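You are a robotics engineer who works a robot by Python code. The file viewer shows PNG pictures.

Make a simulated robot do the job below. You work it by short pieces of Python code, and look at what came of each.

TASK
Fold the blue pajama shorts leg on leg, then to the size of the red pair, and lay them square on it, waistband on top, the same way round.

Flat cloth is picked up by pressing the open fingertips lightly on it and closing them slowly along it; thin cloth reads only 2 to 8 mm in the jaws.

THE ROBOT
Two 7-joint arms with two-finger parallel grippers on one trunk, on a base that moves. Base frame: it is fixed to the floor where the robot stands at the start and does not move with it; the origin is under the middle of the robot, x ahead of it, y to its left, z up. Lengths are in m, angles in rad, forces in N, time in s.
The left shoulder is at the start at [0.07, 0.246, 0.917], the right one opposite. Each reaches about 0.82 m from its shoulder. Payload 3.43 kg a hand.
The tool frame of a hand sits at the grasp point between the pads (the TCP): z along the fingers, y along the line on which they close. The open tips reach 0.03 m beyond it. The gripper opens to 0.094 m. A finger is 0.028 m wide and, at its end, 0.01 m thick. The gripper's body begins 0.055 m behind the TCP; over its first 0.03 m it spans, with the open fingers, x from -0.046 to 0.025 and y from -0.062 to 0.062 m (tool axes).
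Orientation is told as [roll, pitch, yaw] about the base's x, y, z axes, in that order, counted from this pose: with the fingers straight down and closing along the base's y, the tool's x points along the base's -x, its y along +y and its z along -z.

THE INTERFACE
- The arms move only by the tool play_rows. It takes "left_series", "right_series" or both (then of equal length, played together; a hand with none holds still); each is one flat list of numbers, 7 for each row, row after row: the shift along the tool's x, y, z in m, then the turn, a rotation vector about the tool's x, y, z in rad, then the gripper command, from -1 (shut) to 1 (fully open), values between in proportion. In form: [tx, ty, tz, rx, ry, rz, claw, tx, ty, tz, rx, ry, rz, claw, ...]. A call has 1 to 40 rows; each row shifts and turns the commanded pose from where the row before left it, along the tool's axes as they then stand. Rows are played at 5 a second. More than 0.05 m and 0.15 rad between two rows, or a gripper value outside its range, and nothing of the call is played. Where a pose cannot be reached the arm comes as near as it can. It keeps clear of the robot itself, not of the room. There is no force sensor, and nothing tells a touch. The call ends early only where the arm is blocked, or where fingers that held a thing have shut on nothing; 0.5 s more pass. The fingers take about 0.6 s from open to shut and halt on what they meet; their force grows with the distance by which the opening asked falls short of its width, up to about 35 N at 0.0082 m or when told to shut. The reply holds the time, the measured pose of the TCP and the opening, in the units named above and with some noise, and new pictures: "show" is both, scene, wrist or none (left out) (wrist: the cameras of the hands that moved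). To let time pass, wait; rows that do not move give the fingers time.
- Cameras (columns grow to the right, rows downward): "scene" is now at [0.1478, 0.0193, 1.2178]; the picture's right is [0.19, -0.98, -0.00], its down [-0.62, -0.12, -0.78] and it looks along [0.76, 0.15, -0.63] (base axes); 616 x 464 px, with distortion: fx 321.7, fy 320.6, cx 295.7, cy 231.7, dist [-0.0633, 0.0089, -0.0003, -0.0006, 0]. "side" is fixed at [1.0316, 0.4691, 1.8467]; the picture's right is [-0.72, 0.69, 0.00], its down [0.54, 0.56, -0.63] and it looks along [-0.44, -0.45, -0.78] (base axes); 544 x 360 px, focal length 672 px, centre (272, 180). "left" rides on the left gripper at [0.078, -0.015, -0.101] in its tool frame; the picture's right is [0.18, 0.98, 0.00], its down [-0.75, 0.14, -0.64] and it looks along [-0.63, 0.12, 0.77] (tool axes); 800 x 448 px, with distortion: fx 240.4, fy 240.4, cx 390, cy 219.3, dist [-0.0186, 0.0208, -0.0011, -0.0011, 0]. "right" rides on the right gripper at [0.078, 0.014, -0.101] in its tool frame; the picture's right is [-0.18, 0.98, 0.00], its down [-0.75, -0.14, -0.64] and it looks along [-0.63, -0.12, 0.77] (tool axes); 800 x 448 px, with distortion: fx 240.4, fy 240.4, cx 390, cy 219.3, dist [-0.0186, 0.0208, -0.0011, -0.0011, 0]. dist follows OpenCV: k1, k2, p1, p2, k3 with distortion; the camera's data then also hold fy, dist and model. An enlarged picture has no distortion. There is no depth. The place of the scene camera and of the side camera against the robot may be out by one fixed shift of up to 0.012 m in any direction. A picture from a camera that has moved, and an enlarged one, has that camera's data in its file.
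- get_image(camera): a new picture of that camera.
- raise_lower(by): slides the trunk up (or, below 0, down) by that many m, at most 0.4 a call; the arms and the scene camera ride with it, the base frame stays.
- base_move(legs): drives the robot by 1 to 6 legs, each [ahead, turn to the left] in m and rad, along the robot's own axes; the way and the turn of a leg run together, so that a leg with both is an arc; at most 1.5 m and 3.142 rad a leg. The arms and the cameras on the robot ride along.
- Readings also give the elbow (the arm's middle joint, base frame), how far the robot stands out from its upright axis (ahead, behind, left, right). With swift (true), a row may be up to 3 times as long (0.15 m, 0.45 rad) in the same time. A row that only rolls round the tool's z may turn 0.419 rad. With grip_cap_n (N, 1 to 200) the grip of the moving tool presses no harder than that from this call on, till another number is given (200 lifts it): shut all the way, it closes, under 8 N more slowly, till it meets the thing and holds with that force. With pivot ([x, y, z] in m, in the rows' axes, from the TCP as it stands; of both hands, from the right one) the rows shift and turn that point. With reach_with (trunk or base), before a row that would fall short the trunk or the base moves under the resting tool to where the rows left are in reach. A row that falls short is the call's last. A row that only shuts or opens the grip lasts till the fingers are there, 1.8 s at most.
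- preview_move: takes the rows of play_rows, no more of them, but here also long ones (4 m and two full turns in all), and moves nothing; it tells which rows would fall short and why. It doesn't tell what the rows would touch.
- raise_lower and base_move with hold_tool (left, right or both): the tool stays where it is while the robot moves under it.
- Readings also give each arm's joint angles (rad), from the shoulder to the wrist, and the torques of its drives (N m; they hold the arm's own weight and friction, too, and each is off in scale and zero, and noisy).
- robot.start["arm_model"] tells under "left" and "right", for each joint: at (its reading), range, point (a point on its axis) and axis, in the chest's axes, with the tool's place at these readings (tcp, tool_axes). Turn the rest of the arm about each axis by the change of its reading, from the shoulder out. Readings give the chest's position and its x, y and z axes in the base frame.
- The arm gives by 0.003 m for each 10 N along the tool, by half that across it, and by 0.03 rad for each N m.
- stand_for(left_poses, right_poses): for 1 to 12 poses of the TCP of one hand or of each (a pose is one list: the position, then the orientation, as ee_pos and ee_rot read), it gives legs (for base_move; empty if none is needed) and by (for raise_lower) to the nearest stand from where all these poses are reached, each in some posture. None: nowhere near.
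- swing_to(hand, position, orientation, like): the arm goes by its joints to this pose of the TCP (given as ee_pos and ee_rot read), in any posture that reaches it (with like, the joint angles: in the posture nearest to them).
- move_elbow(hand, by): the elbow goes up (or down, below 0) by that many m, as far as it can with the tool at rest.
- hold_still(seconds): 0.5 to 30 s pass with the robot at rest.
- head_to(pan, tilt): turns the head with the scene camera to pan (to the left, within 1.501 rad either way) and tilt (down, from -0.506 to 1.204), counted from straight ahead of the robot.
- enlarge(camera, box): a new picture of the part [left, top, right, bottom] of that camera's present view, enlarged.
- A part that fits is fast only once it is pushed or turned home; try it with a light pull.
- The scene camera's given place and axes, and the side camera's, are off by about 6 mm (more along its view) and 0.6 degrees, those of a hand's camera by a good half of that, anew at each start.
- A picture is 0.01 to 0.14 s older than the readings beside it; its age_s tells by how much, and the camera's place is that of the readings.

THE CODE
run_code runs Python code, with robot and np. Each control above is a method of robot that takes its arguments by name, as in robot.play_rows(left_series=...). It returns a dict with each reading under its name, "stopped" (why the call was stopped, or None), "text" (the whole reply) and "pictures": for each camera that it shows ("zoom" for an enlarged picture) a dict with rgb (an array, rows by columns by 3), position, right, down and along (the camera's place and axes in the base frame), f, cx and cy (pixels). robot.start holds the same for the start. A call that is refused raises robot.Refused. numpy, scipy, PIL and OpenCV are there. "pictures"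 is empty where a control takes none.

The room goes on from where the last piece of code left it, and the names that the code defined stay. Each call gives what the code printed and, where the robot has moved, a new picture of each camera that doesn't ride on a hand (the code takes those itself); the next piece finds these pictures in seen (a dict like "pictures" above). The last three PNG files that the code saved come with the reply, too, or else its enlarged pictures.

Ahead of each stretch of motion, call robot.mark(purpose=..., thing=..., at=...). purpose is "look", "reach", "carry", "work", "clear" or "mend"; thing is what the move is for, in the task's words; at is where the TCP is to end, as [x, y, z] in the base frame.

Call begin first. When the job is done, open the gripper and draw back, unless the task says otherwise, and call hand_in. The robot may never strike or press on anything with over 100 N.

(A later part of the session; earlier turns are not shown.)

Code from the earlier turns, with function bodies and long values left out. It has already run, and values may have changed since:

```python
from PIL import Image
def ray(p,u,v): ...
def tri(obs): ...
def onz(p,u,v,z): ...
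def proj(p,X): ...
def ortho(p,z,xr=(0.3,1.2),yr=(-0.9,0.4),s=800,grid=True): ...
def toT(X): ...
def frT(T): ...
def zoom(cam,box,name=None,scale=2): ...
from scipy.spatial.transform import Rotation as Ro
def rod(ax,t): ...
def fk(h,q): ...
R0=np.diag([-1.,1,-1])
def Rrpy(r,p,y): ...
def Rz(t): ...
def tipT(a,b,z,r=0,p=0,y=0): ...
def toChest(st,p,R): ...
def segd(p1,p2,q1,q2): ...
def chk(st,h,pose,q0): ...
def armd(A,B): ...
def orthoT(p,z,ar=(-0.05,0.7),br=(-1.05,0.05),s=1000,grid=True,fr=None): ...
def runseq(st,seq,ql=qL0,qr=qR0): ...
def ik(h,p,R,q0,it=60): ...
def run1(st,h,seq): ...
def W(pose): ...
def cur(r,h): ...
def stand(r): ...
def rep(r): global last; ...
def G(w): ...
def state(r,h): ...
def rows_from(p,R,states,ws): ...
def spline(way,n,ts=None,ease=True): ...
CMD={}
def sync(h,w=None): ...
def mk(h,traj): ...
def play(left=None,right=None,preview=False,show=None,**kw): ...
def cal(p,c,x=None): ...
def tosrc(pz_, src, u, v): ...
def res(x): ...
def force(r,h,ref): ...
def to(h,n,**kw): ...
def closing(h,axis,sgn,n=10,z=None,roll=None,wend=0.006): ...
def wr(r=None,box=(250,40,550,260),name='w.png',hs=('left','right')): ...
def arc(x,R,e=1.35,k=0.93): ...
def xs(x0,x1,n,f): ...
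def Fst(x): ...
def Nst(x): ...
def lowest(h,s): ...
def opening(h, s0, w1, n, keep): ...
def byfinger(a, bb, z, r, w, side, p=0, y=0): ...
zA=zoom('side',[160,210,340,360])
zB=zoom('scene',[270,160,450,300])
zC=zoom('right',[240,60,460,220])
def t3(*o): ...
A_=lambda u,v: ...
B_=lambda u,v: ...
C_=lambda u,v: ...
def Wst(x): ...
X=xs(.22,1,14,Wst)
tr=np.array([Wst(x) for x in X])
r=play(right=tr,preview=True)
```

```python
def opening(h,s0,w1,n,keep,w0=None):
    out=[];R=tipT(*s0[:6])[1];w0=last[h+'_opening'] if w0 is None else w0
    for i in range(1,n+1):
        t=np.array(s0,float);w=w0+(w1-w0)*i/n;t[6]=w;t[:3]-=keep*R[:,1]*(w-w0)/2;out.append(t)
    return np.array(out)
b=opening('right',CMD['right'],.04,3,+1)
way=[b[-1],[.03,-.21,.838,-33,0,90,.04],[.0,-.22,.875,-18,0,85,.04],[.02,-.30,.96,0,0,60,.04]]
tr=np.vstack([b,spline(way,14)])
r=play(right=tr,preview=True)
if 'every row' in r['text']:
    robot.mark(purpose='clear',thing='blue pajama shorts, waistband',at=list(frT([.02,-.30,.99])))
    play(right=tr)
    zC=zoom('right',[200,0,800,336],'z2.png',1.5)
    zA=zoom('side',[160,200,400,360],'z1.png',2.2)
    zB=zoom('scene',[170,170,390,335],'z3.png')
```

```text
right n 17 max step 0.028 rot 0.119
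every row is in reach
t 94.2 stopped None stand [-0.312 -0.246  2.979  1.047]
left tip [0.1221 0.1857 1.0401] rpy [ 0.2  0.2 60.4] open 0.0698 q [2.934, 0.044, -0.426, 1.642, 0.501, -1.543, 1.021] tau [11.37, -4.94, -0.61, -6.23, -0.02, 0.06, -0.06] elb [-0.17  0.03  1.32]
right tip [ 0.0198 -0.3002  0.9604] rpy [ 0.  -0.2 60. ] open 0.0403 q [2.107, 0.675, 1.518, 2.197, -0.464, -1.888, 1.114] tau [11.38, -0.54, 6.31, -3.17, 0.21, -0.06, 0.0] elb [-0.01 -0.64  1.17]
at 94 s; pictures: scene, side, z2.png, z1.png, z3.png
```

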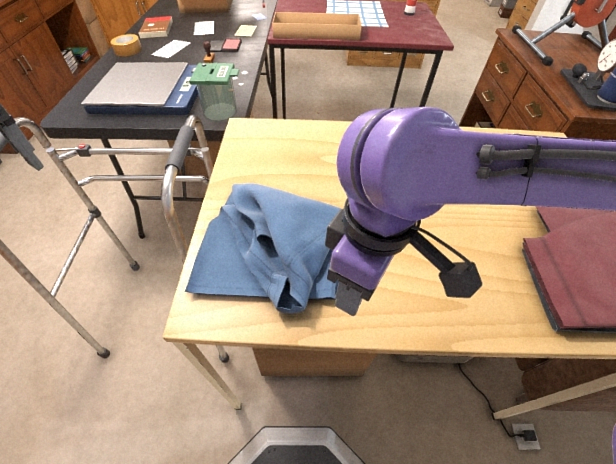

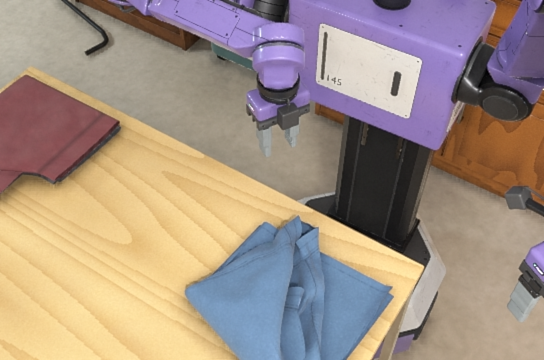

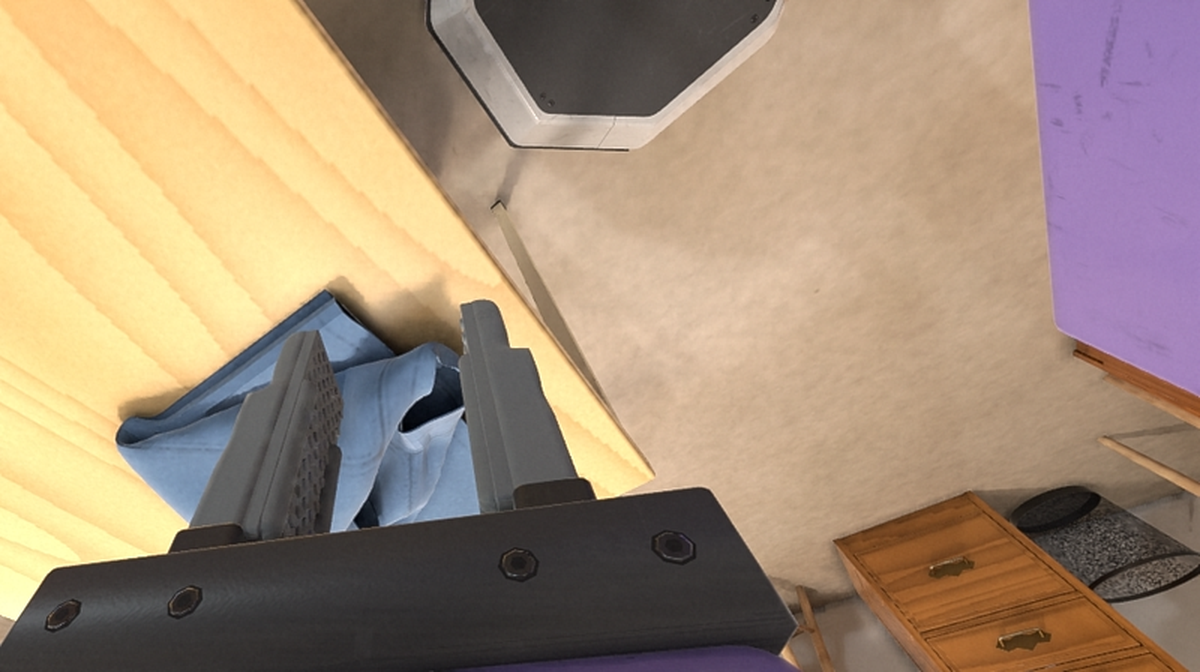

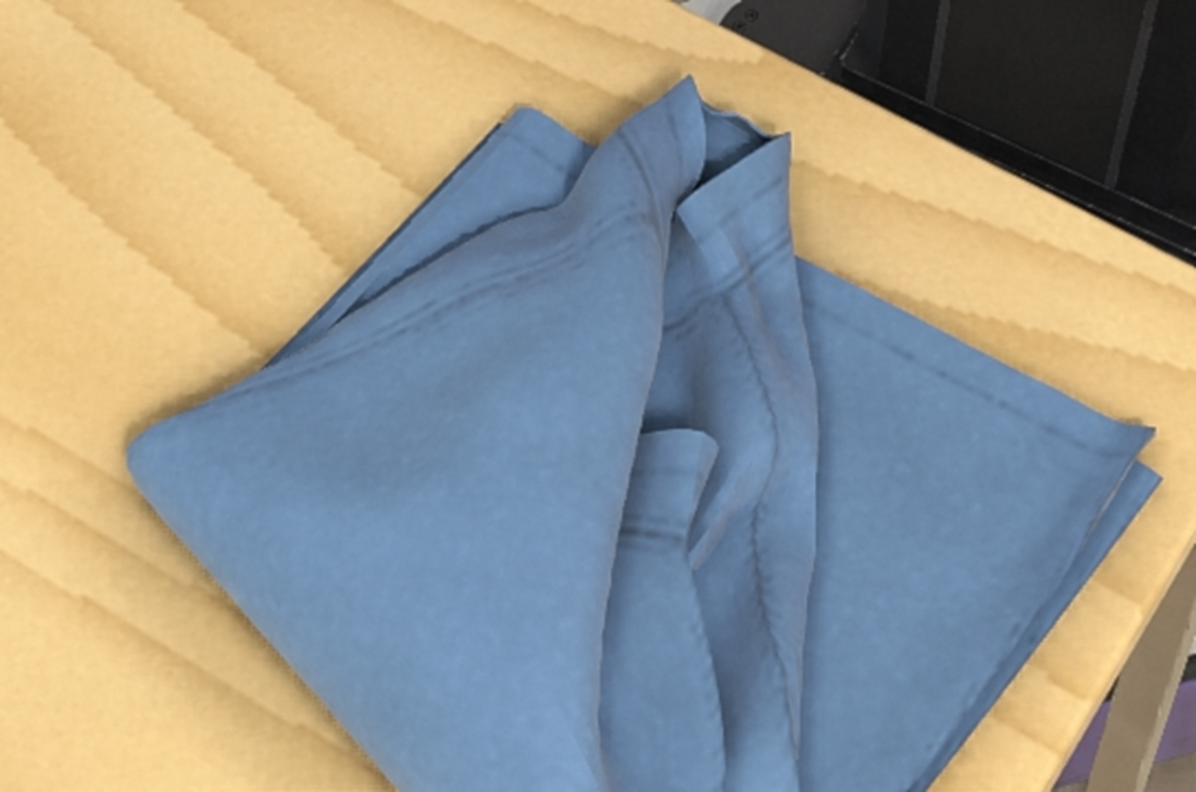

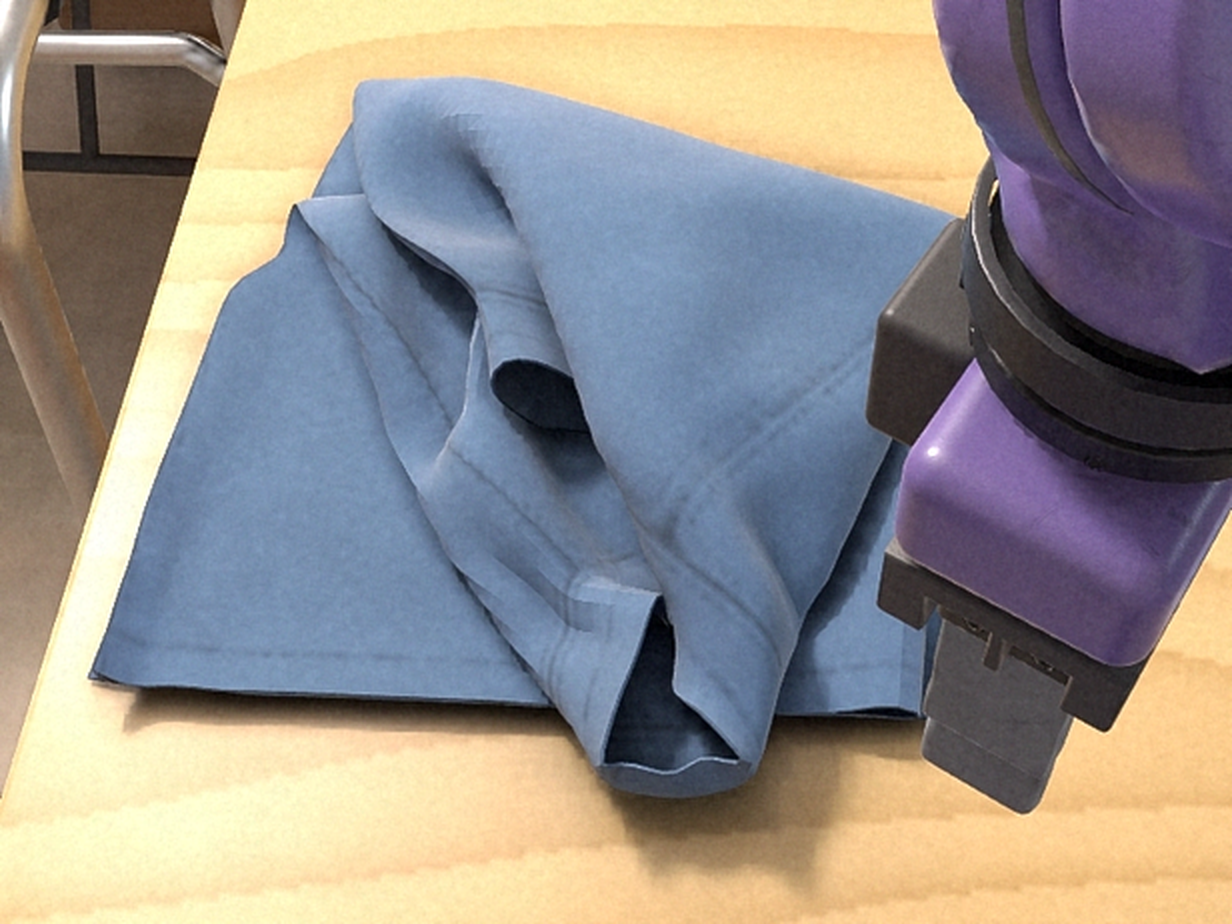

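```python
A_=lambda u,v:(zA,'side',2.2,u,v);B_=lambda u,v:(zB,'scene',2,u,v);C_=lambda u,v:(zC,'right',1.5,u,v)
print('Uc',t3(A_(677,209),B_(661,593),C_(402,433)))
print('collar left',t3(A_(790,133),B_(603,765)))
print('collar right',t3(A_(690,75),B_(745,760)))
print('T junction',t3(A_(652,222),B_(668,538)))
print('Lc',t3(A_(716,440),B_(492,378)))
print('Lc seam',t3(A_(688,540),B_(478,292)))
print('U seam band',t3(A_(728,293),B_(572,588)))
print('hem corner',t3(A_(1155,428),B_(92,677)))
z=zoom('scene',[235,215,335,320],'z1.png');z=zoom('side',[260,210,340,330],'z2.png',2.3);z=zoom('right',[380,150,470,280],'z3.png',1.5)
```

```text
Uc (array([ 0.1046, -0.2054,  0.839 ]), [0.0009, 0.0019, 0.0015])
collar left (array([ 0.0472, -0.1914,  0.8289]), [0.0004, 0.0004])
collar right (array([ 0.0486, -0.2347,  0.8348]), [0.0003, 0.0003])
T junction (array([ 0.1189, -0.2072,  0.8467]), [0.001, 0.001])
Lc (array([ 0.1814, -0.1419,  0.8448]), [0.0015, 0.0015])
Lc seam (array([ 0.2193, -0.1309,  0.8446]), [0.0006, 0.0006])
U seam band (array([ 0.1143, -0.1758,  0.8198]), [0.0019, 0.0019])
hem corner (array([ 0.0758, -0.0215,  0.8133]), [0.0019, 0.0019])
at 94 s; pictures: z1.png, z2.png, z3.png
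```

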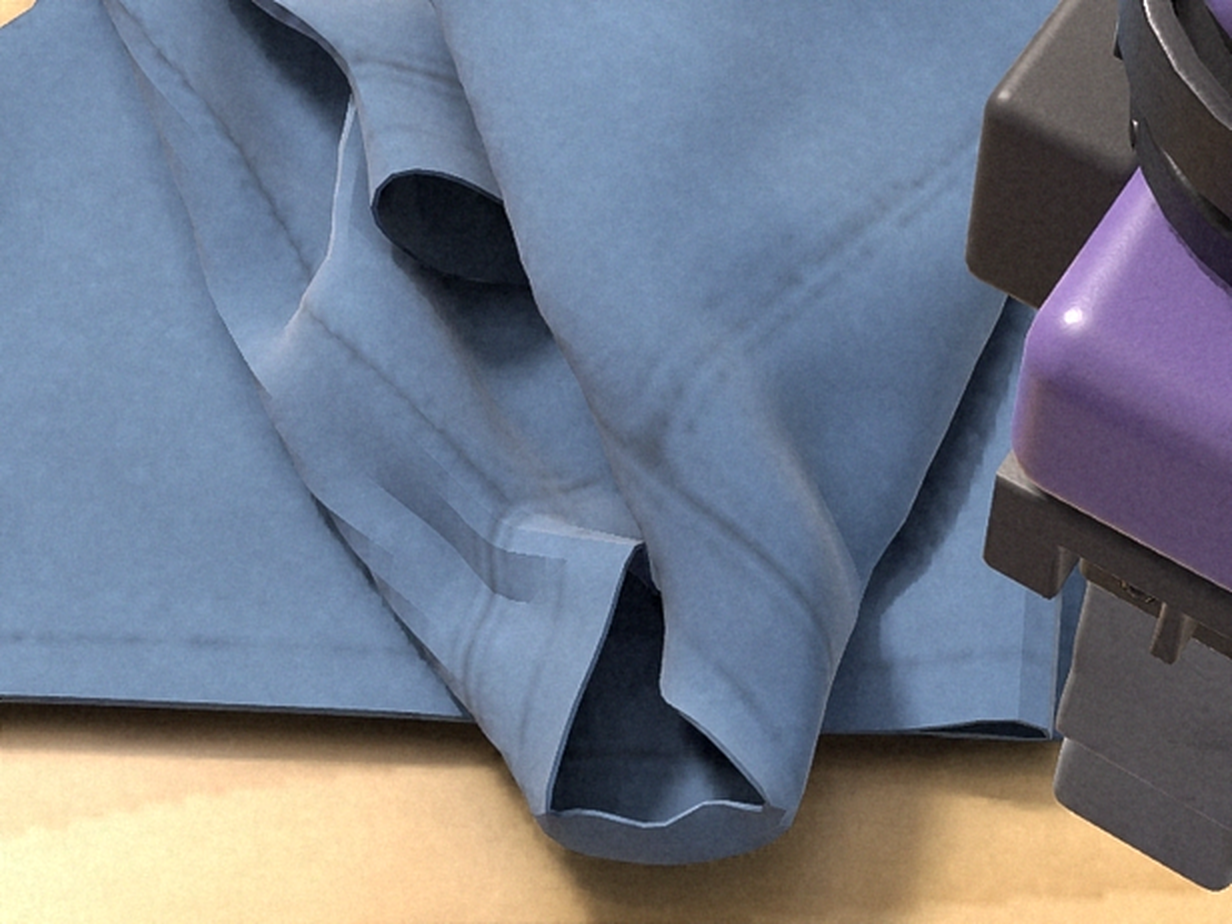

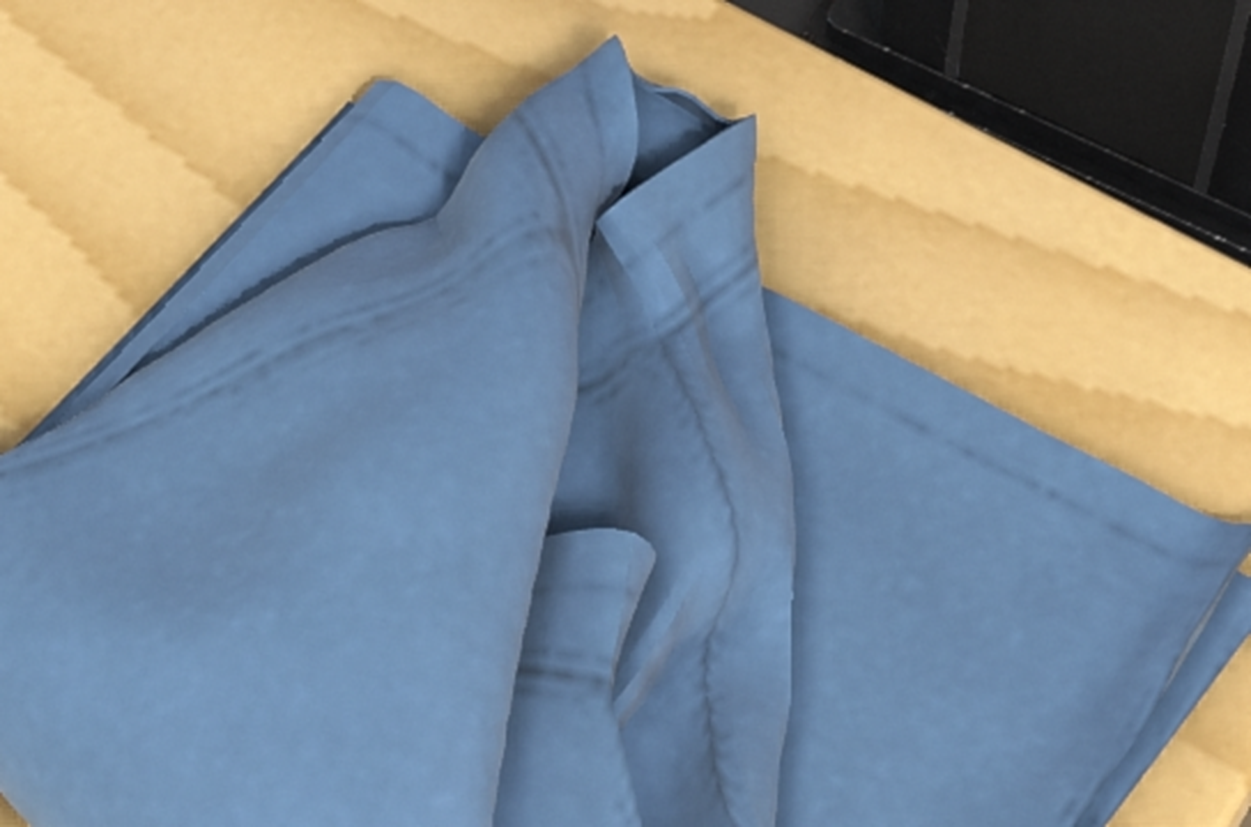

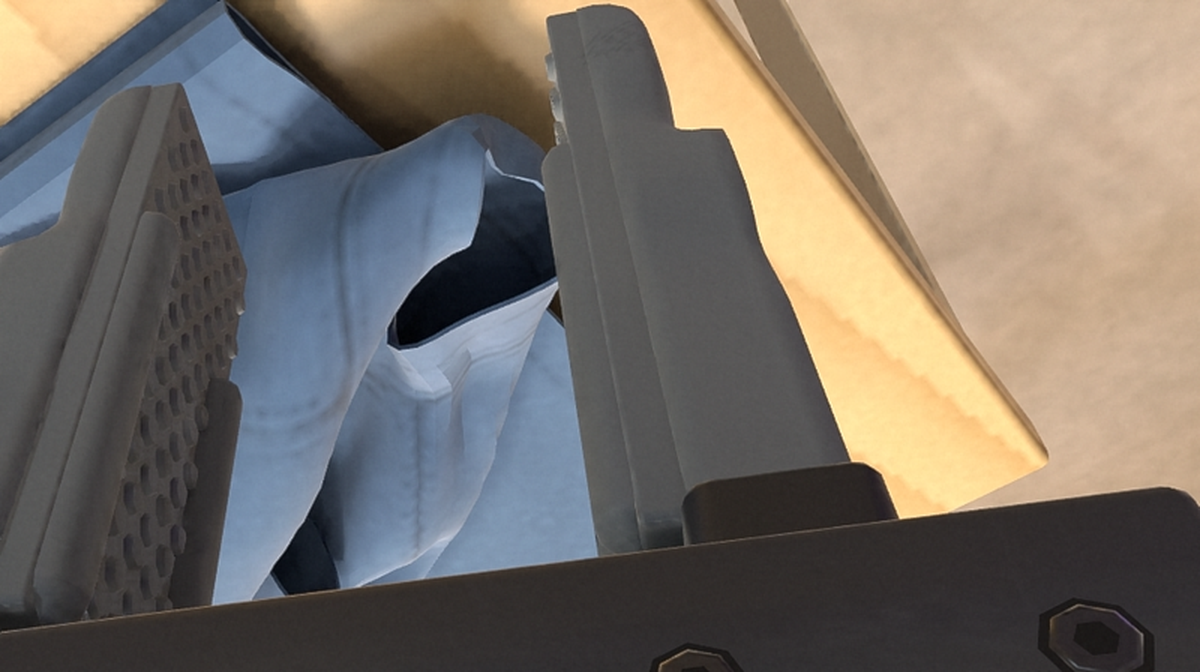

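```python
tl=spline([CMD['left'],[.12,-.02,.98,0,0,72,.06],[.11,-.168,.875,0,0,85,.05]],14)
tr=spline([CMD['right'],[.06,-.40,.96,0,0,25,.05],[.09,-.44,.93,0,0,0,.055]],14)
r=play(tl,tr,preview=True)
if 'every row' in r['text']:
    robot.mark(purpose='mend',thing='blue pajama shorts, inner waist corner',at=list(frT([.11,-.168,.905])))
    play(tl,tr)
    zL=zoom('left',[200,0,600,224],'z1.png',1.5)
    Image.fromarray(orthoT(cal(zL,'left'),0.825,(0.0,0.25),(-0.3,-0.08),3500)).save('o1.png')
    zR=zoom('right',[450,40,800,300],'z2.png',1.5)
```

```text
left n 14 max step 0.036 rot 0.040
right n 14 max step 0.018 rot 0.101
left hand would fall short: row 5, 6, 7, 8, 9, 10, 11, 12, 13, 14 (row 5: the arm would meet the robot's body; short by 0.016 m and 0.017 rad; another posture of the arm reaches the last pose; with reach_with the robot looks for a place from which the rows are in reach)
at 94 s; pictures: scene, side
```

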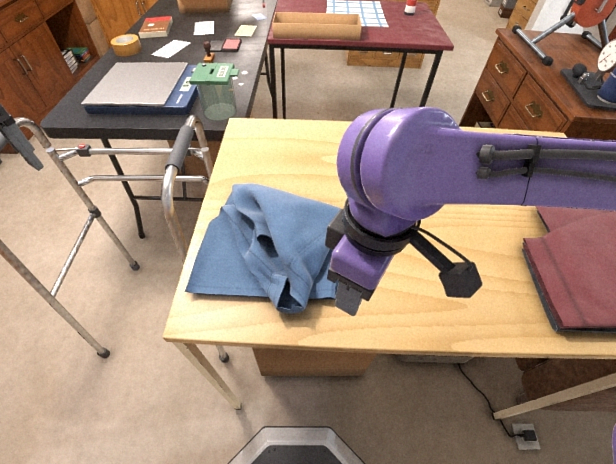

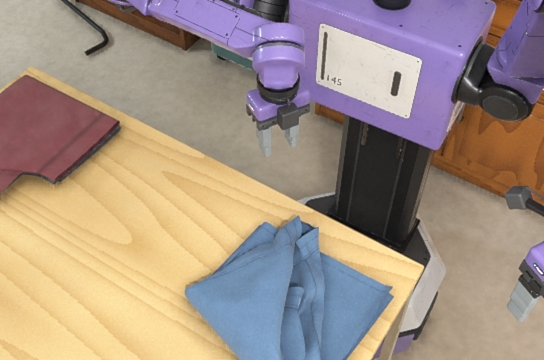

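```python
st=stand(last)
q,e,d,A=chk(st,'left',tipT(.11,-.15,.94,0,0,-95),np.array([2.1,.5,1.2,1.9,-.5,-1.8,.4]));print(q,e,A[1])
robot.mark(purpose='mend',thing='blue pajama shorts, inner waist corner',at=list(frT([.11,-.168,.905])))
play(right=spline([CMD['right'],[.06,-.40,.96,0,0,25,.05],[.09,-.45,.93,0,0,0,.055]],11))
p,R=W(tipT(.11,-.15,.94,0,0,-95))
r=robot.swing_to(hand='left',position=[float(x) for x in p],orientation=[float(x) for x in Ro.from_matrix(R@R0).as_euler('xyz')],like=[float(x) for x in q]);rep(r);sync('left')
tl=to('left',6,a=.11,b=-.168,z=.872,r=0,p=0,y=-95,w=.05)
r=play(tl,preview=True)
if 'every row' in r['text']:
    play(tl)
    zL=zoom('left',[200,0,600,224],'z1.png',1.5)
    Image.fromarray(orthoT(cal(zL,'left'),0.825,(0.0,0.25),(-0.3,-0.08),3500)).save('o1.png')
    zR=zoom('right',[450,40,800,300],'z2.png',1.5)
```

```text
[ 2.1126  0.5844  1.3247  1.9045 -0.5628 -1.8033  0.1002] 1.4201154418847216e-05 [0.2941 0.382  0.1266]
t 96.9 stopped None stand [-0.312 -0.246  2.979  1.046]
left tip [0.1221 0.1854 1.0403] rpy [ 0.2  0.1 60.4] open 0.0698 q [2.936, 0.044, -0.426, 1.641, 0.501, -1.546, 1.021] tau [11.65, -4.75, -0.14, -7.44, 0.06, -0.02, -0.03] elb [-0.17  0.03  1.32]
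right tip [ 0.0899 -0.4506  0.9303] rpy [0.1 0.1 0.2] open 0.0551 q [2.238, 1.124, 1.196, 2.197, -0.572, -1.953, 1.709] tau [10.68, -3.21, 6.26, -2.1, 0.1, 0.07, -0.08] elb [-0.09 -0.73  1.13]
t 99.8 stopped None stand [-0.312 -0.246  2.979  1.046]
left tip [ 0.11   -0.1505  0.9402] rpy [  0.2   0.1 -95. ] open 0.0698 q [2.183, 0.571, 1.255, 1.909, -0.546, -1.744, 0.056] tau [13.62, 0.7, 8.26, -2.81, -0.05, 0.11, -0.09] elb [-0.04  0.15  1.19]
right tip [ 0.0898 -0.4503  0.9305] rpy [0.  0.1 0.2] open 0.0551 q [2.238, 1.124, 1.196, 2.197, -0.572, -1.953, 1.707] tau [10.02, -3.87, 6.35, -2.31, 0.11, 0.04, -0.05] elb [-0.09 -0.73  1.13]
left n 6 max step 0.015 rot 0.001
every row is in reach
t 101.4 stopped None stand [-0.312 -0.246  2.979  1.047]
left tip [ 0.1099 -0.1676  0.8717] rpy [ -0.2  -0.2 -95. ] open 0.0497 q [2.051, 0.52, 1.211, 1.934, -0.738, -1.59, 0.059] tau [14.41, 0.43, 8.31, -2.8, -0.06, 0.03, -0.07] elb [-0.02  0.14  1.16]
right tip [ 0.0898 -0.4505  0.9302] rpy [0.1 0.1 0.2] open 0.0551 q [2.236, 1.124, 1.196, 2.199, -0.576, -1.951, 1.707] tau [10.3, -3.35, 6.48, -2.4, 0.14, 0.02, -0.06] elb [-0.09 -0.73  1.13]
at 101 s; pictures: scene, side, z1.png, o1.png, z2.png
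```

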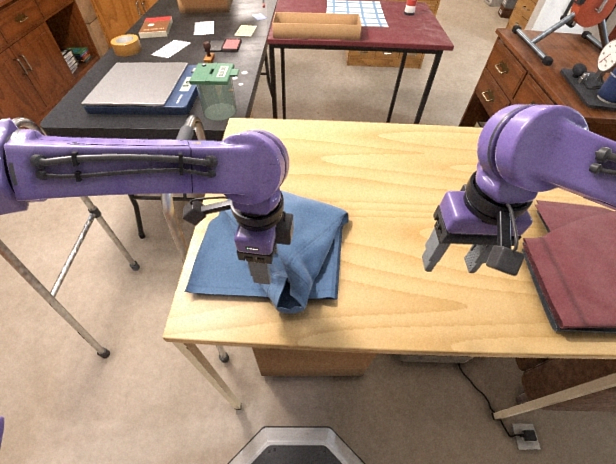

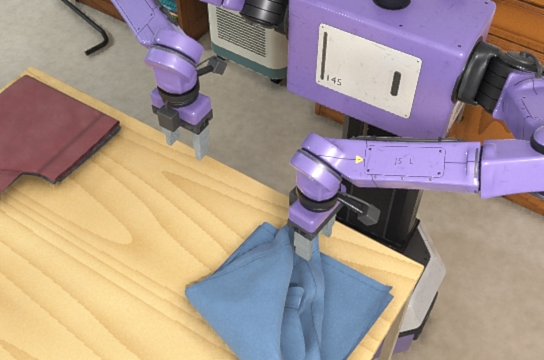

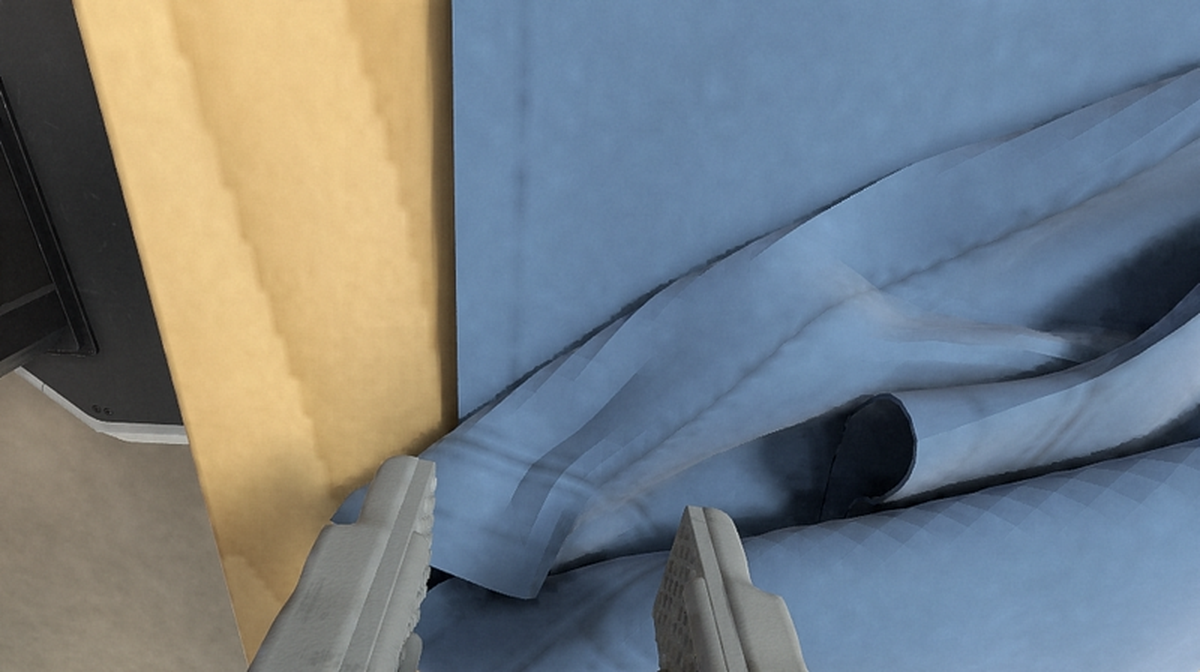

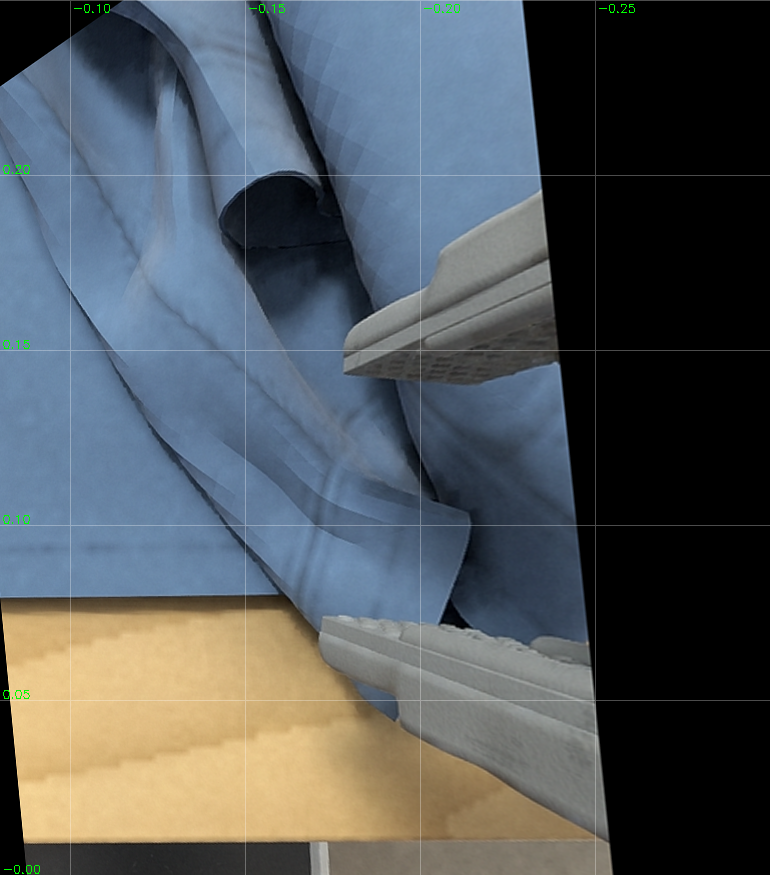

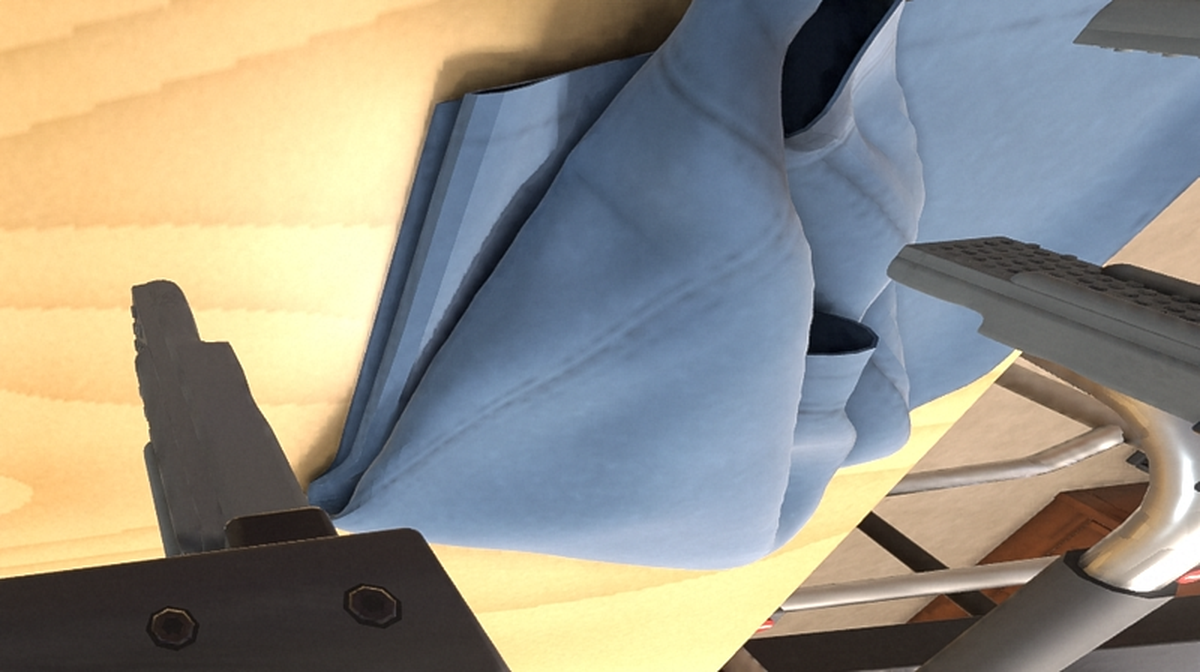

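```python
robot.mark(purpose='mend',thing='blue pajama shorts, inner waist corner',at=list(frT([.108,-.171,.842])))
a=to('left',6,a=.109,b=-.170,z=.8115,y=-105,w=.046)
b=np.array([np.r_[a[-1][:6],w] for w in(.038,.03,.022,.014,.006,0,0)])
b[:,0]-=np.linspace(0,.002,7)
r=play(np.vstack([a,b]))
zL=zoom('left',[240,60,540,228],'z1.png',1.5)
zR=zoom('right',[550,40,800,200],'z2.png',1.5)
```

```text
t 104.6 stopped None stand [-0.312 -0.246  2.979  1.046]
left tip [ 0.1071 -0.1701  0.8119] rpy [  -0.3   -0.1 -105. ] open 0.0029 q [1.913, 0.506, 1.187, 1.946, -0.915, -1.511, -0.093] tau [15.19, -0.34, 8.28, -0.83, 0.12, 0.01, 0.01] elb [-0.01  0.13  1.12]
right tip [ 0.0898 -0.4506  0.9303] rpy [0.  0.1 0.2] open 0.0551 q [2.238, 1.124, 1.196, 2.197, -0.572, -1.953, 1.707] tau [10.07, -3.43, 6.51, -2.38, 0.15, 0.03, -0.05] elb [-0.09 -0.73  1.13]
at 105 s; pictures: scene, side, z1.png, z2.png
```

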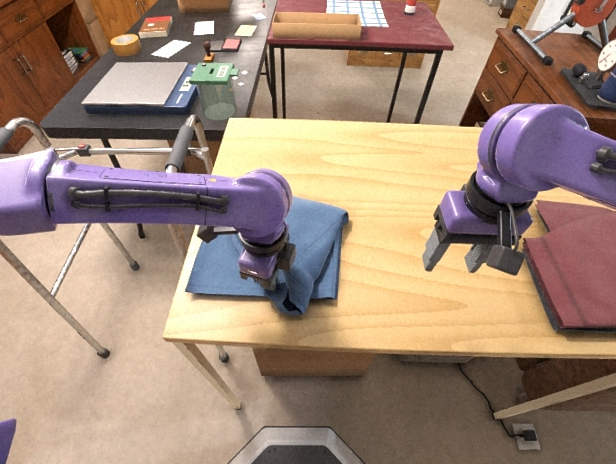

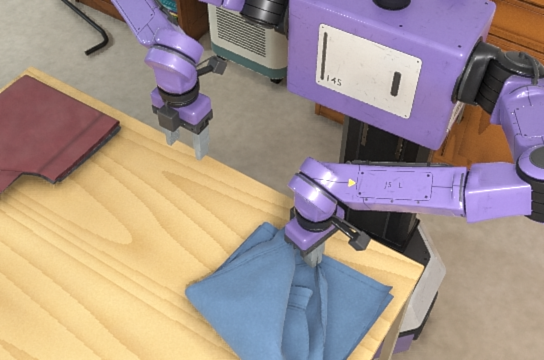

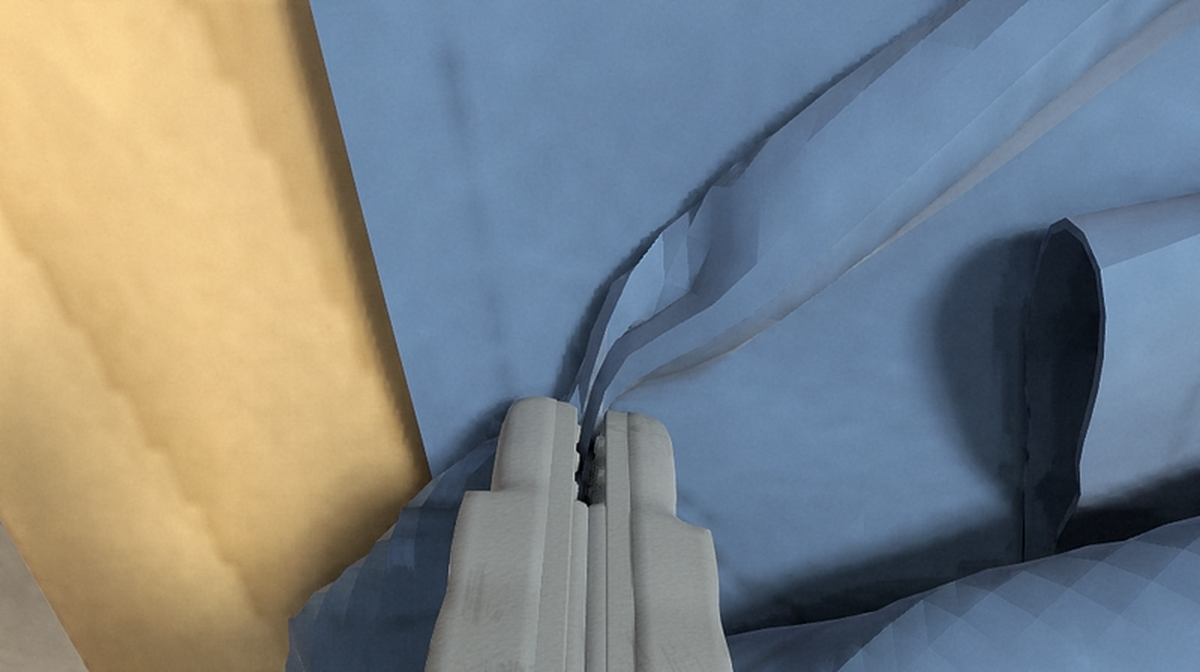

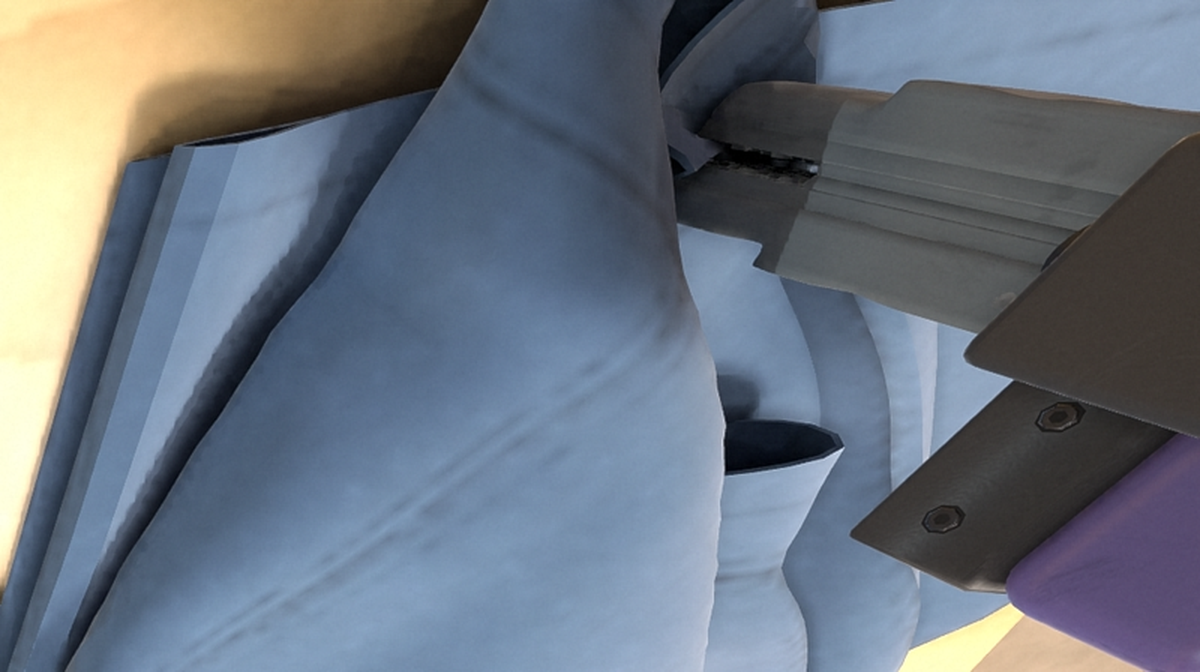

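```python
way=[CMD['left'],[.095,-.16,.84,8,0,-122,0],[.07,-.143,.848,22,0,-150,0],[.052,-.135,.828,35,0,-175,0]]
tl=spline(way,15)
r=play(tl,preview=True)
if 'every row' in r['text']:
    robot.mark(purpose='mend',thing='blue pajama shorts, inner waist corner',at=list(frT([.052,-.118,.853])))
    play(tl)
    zA=zoom('side',[160,200,400,360],'z1.png',2.2)
    zB=zoom('scene',[190,180,390,330],'z3.png')
    zR=zoom('right',[450,0,800,260],'z2.png',1.5)
```

```text
left n 15 max step 0.011 rot 0.150
every row is in reach
left n 15 max step 0.011 rot 0.150
t 108.2 stopped None stand [-0.312 -0.246  2.979  1.047]
left tip [ 0.0517 -0.1344  0.8281] rpy [  35.2   -0.4 -174.9] open 0.0025 q [1.602, 1.222, 1.403, 2.351, -1.082, -1.066, -1.792] tau [10.81, -0.18, 7.78, 0.48, 0.41, 0.5, -0.03] elb [-0.14  0.27  1.05]
right tip [ 0.0898 -0.4502  0.9304] rpy [0.  0.1 0.2] open 0.0551 q [2.236, 1.124, 1.196, 2.199, -0.576, -1.951, 1.707] tau [10.24, -3.75, 6.49, -2.42, 0.13, 0.02, -0.03] elb [-0.09 -0.73  1.13]
at 108 s; pictures: scene, side, z1.png, z3.png, z2.png
```

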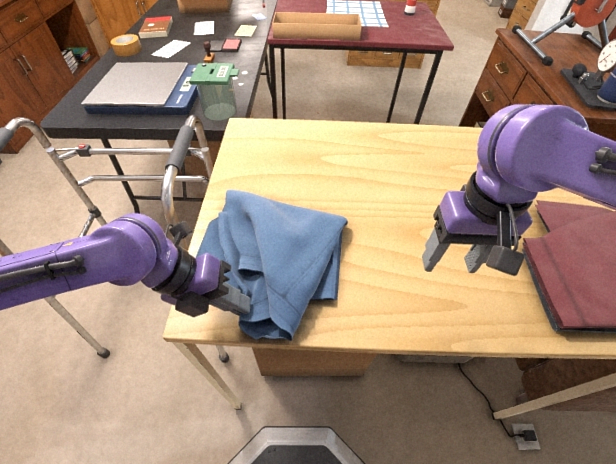

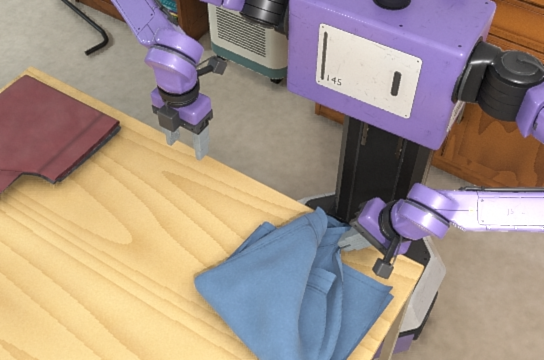

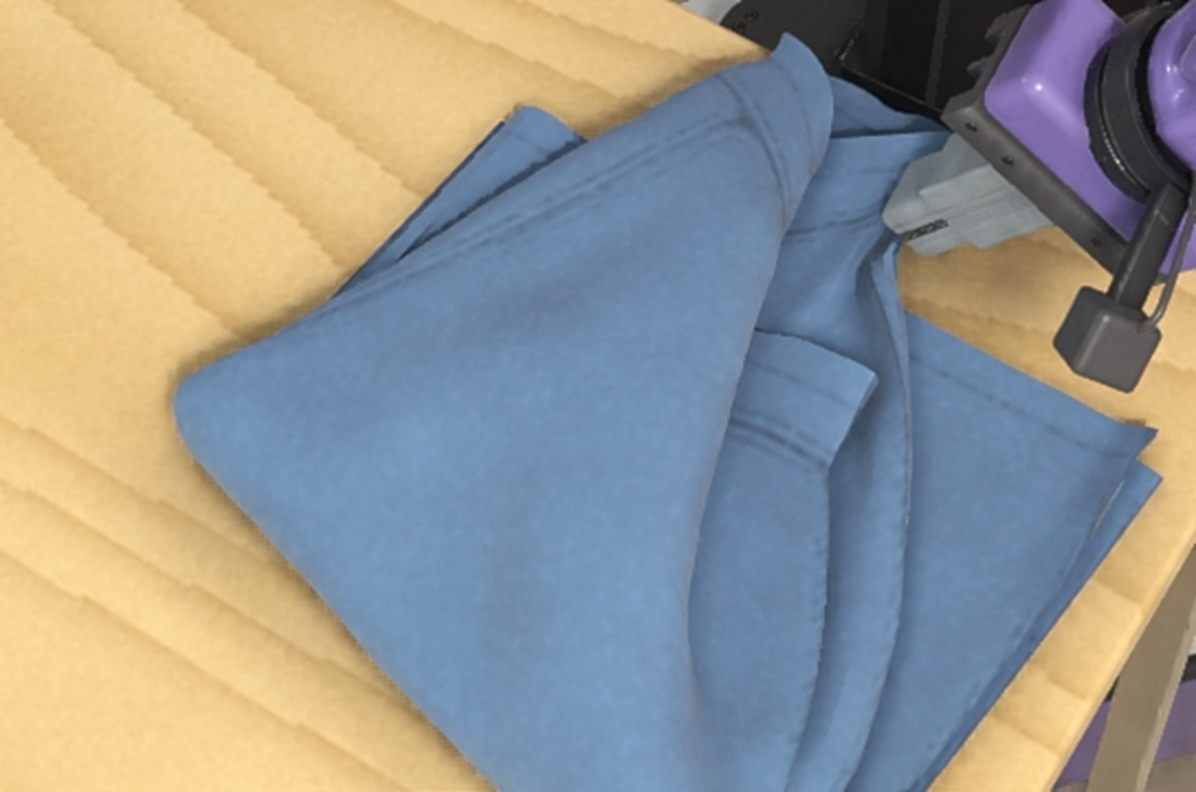

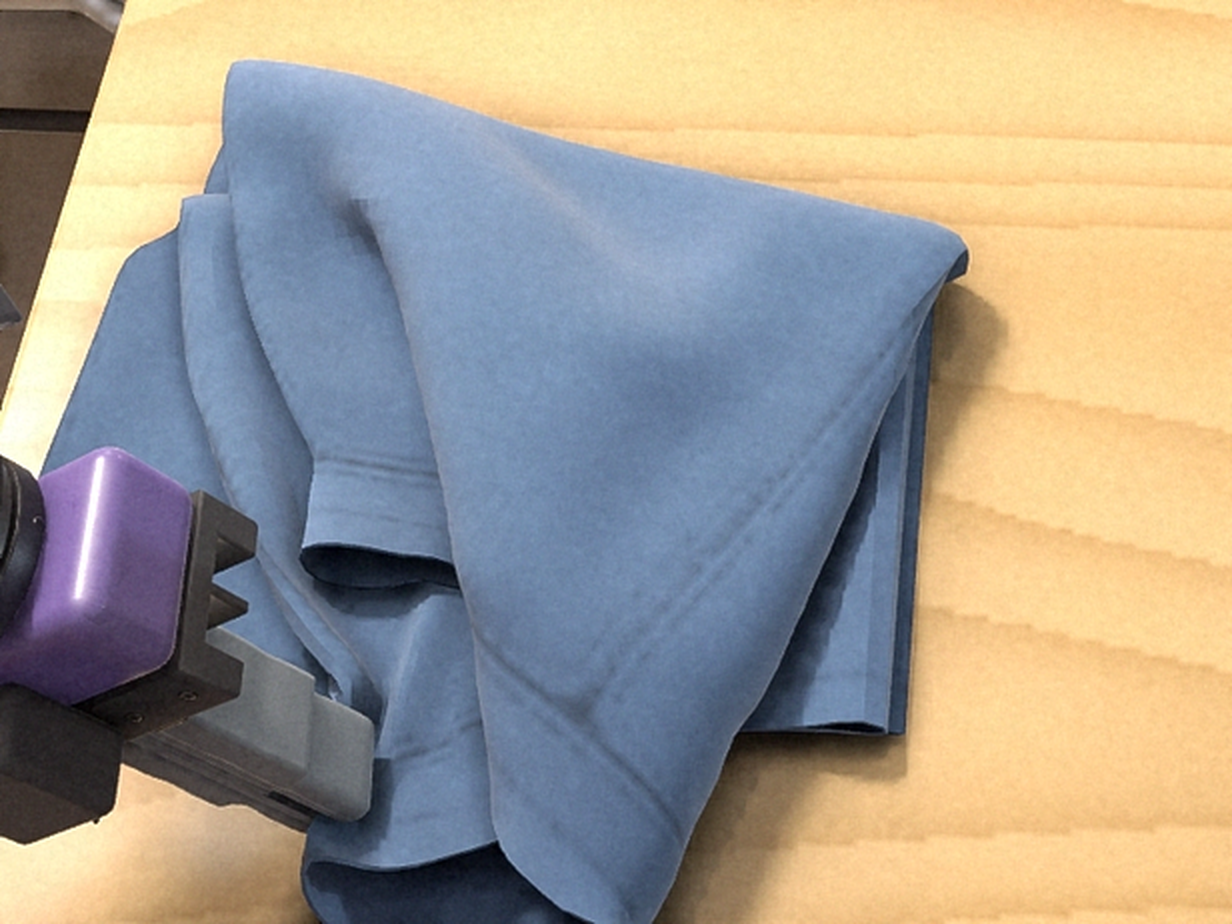

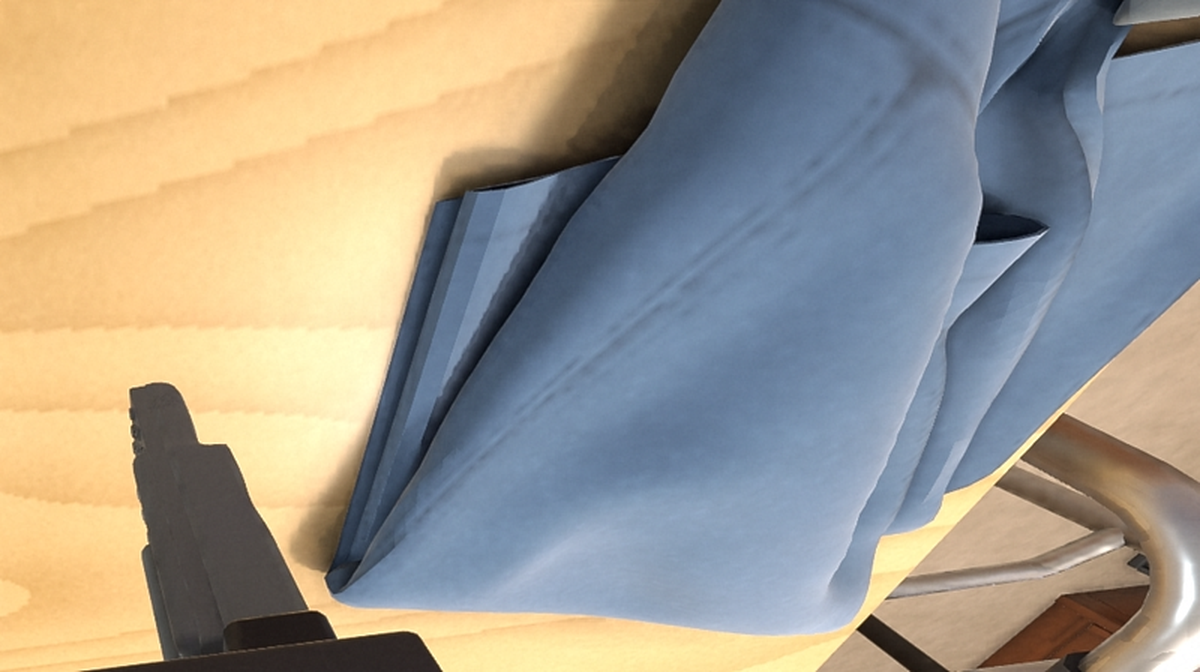

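```python
zB=zoom('scene',[225,265,325,350],'z1.png')
zA=zoom('side',[270,195,360,290],'z2.png',2.3)
zR=zoom('right',[590,0,800,130],'z3.png',1.5)
```

```text
at 108 s; pictures: z1.png, z2.png, z3.png
```

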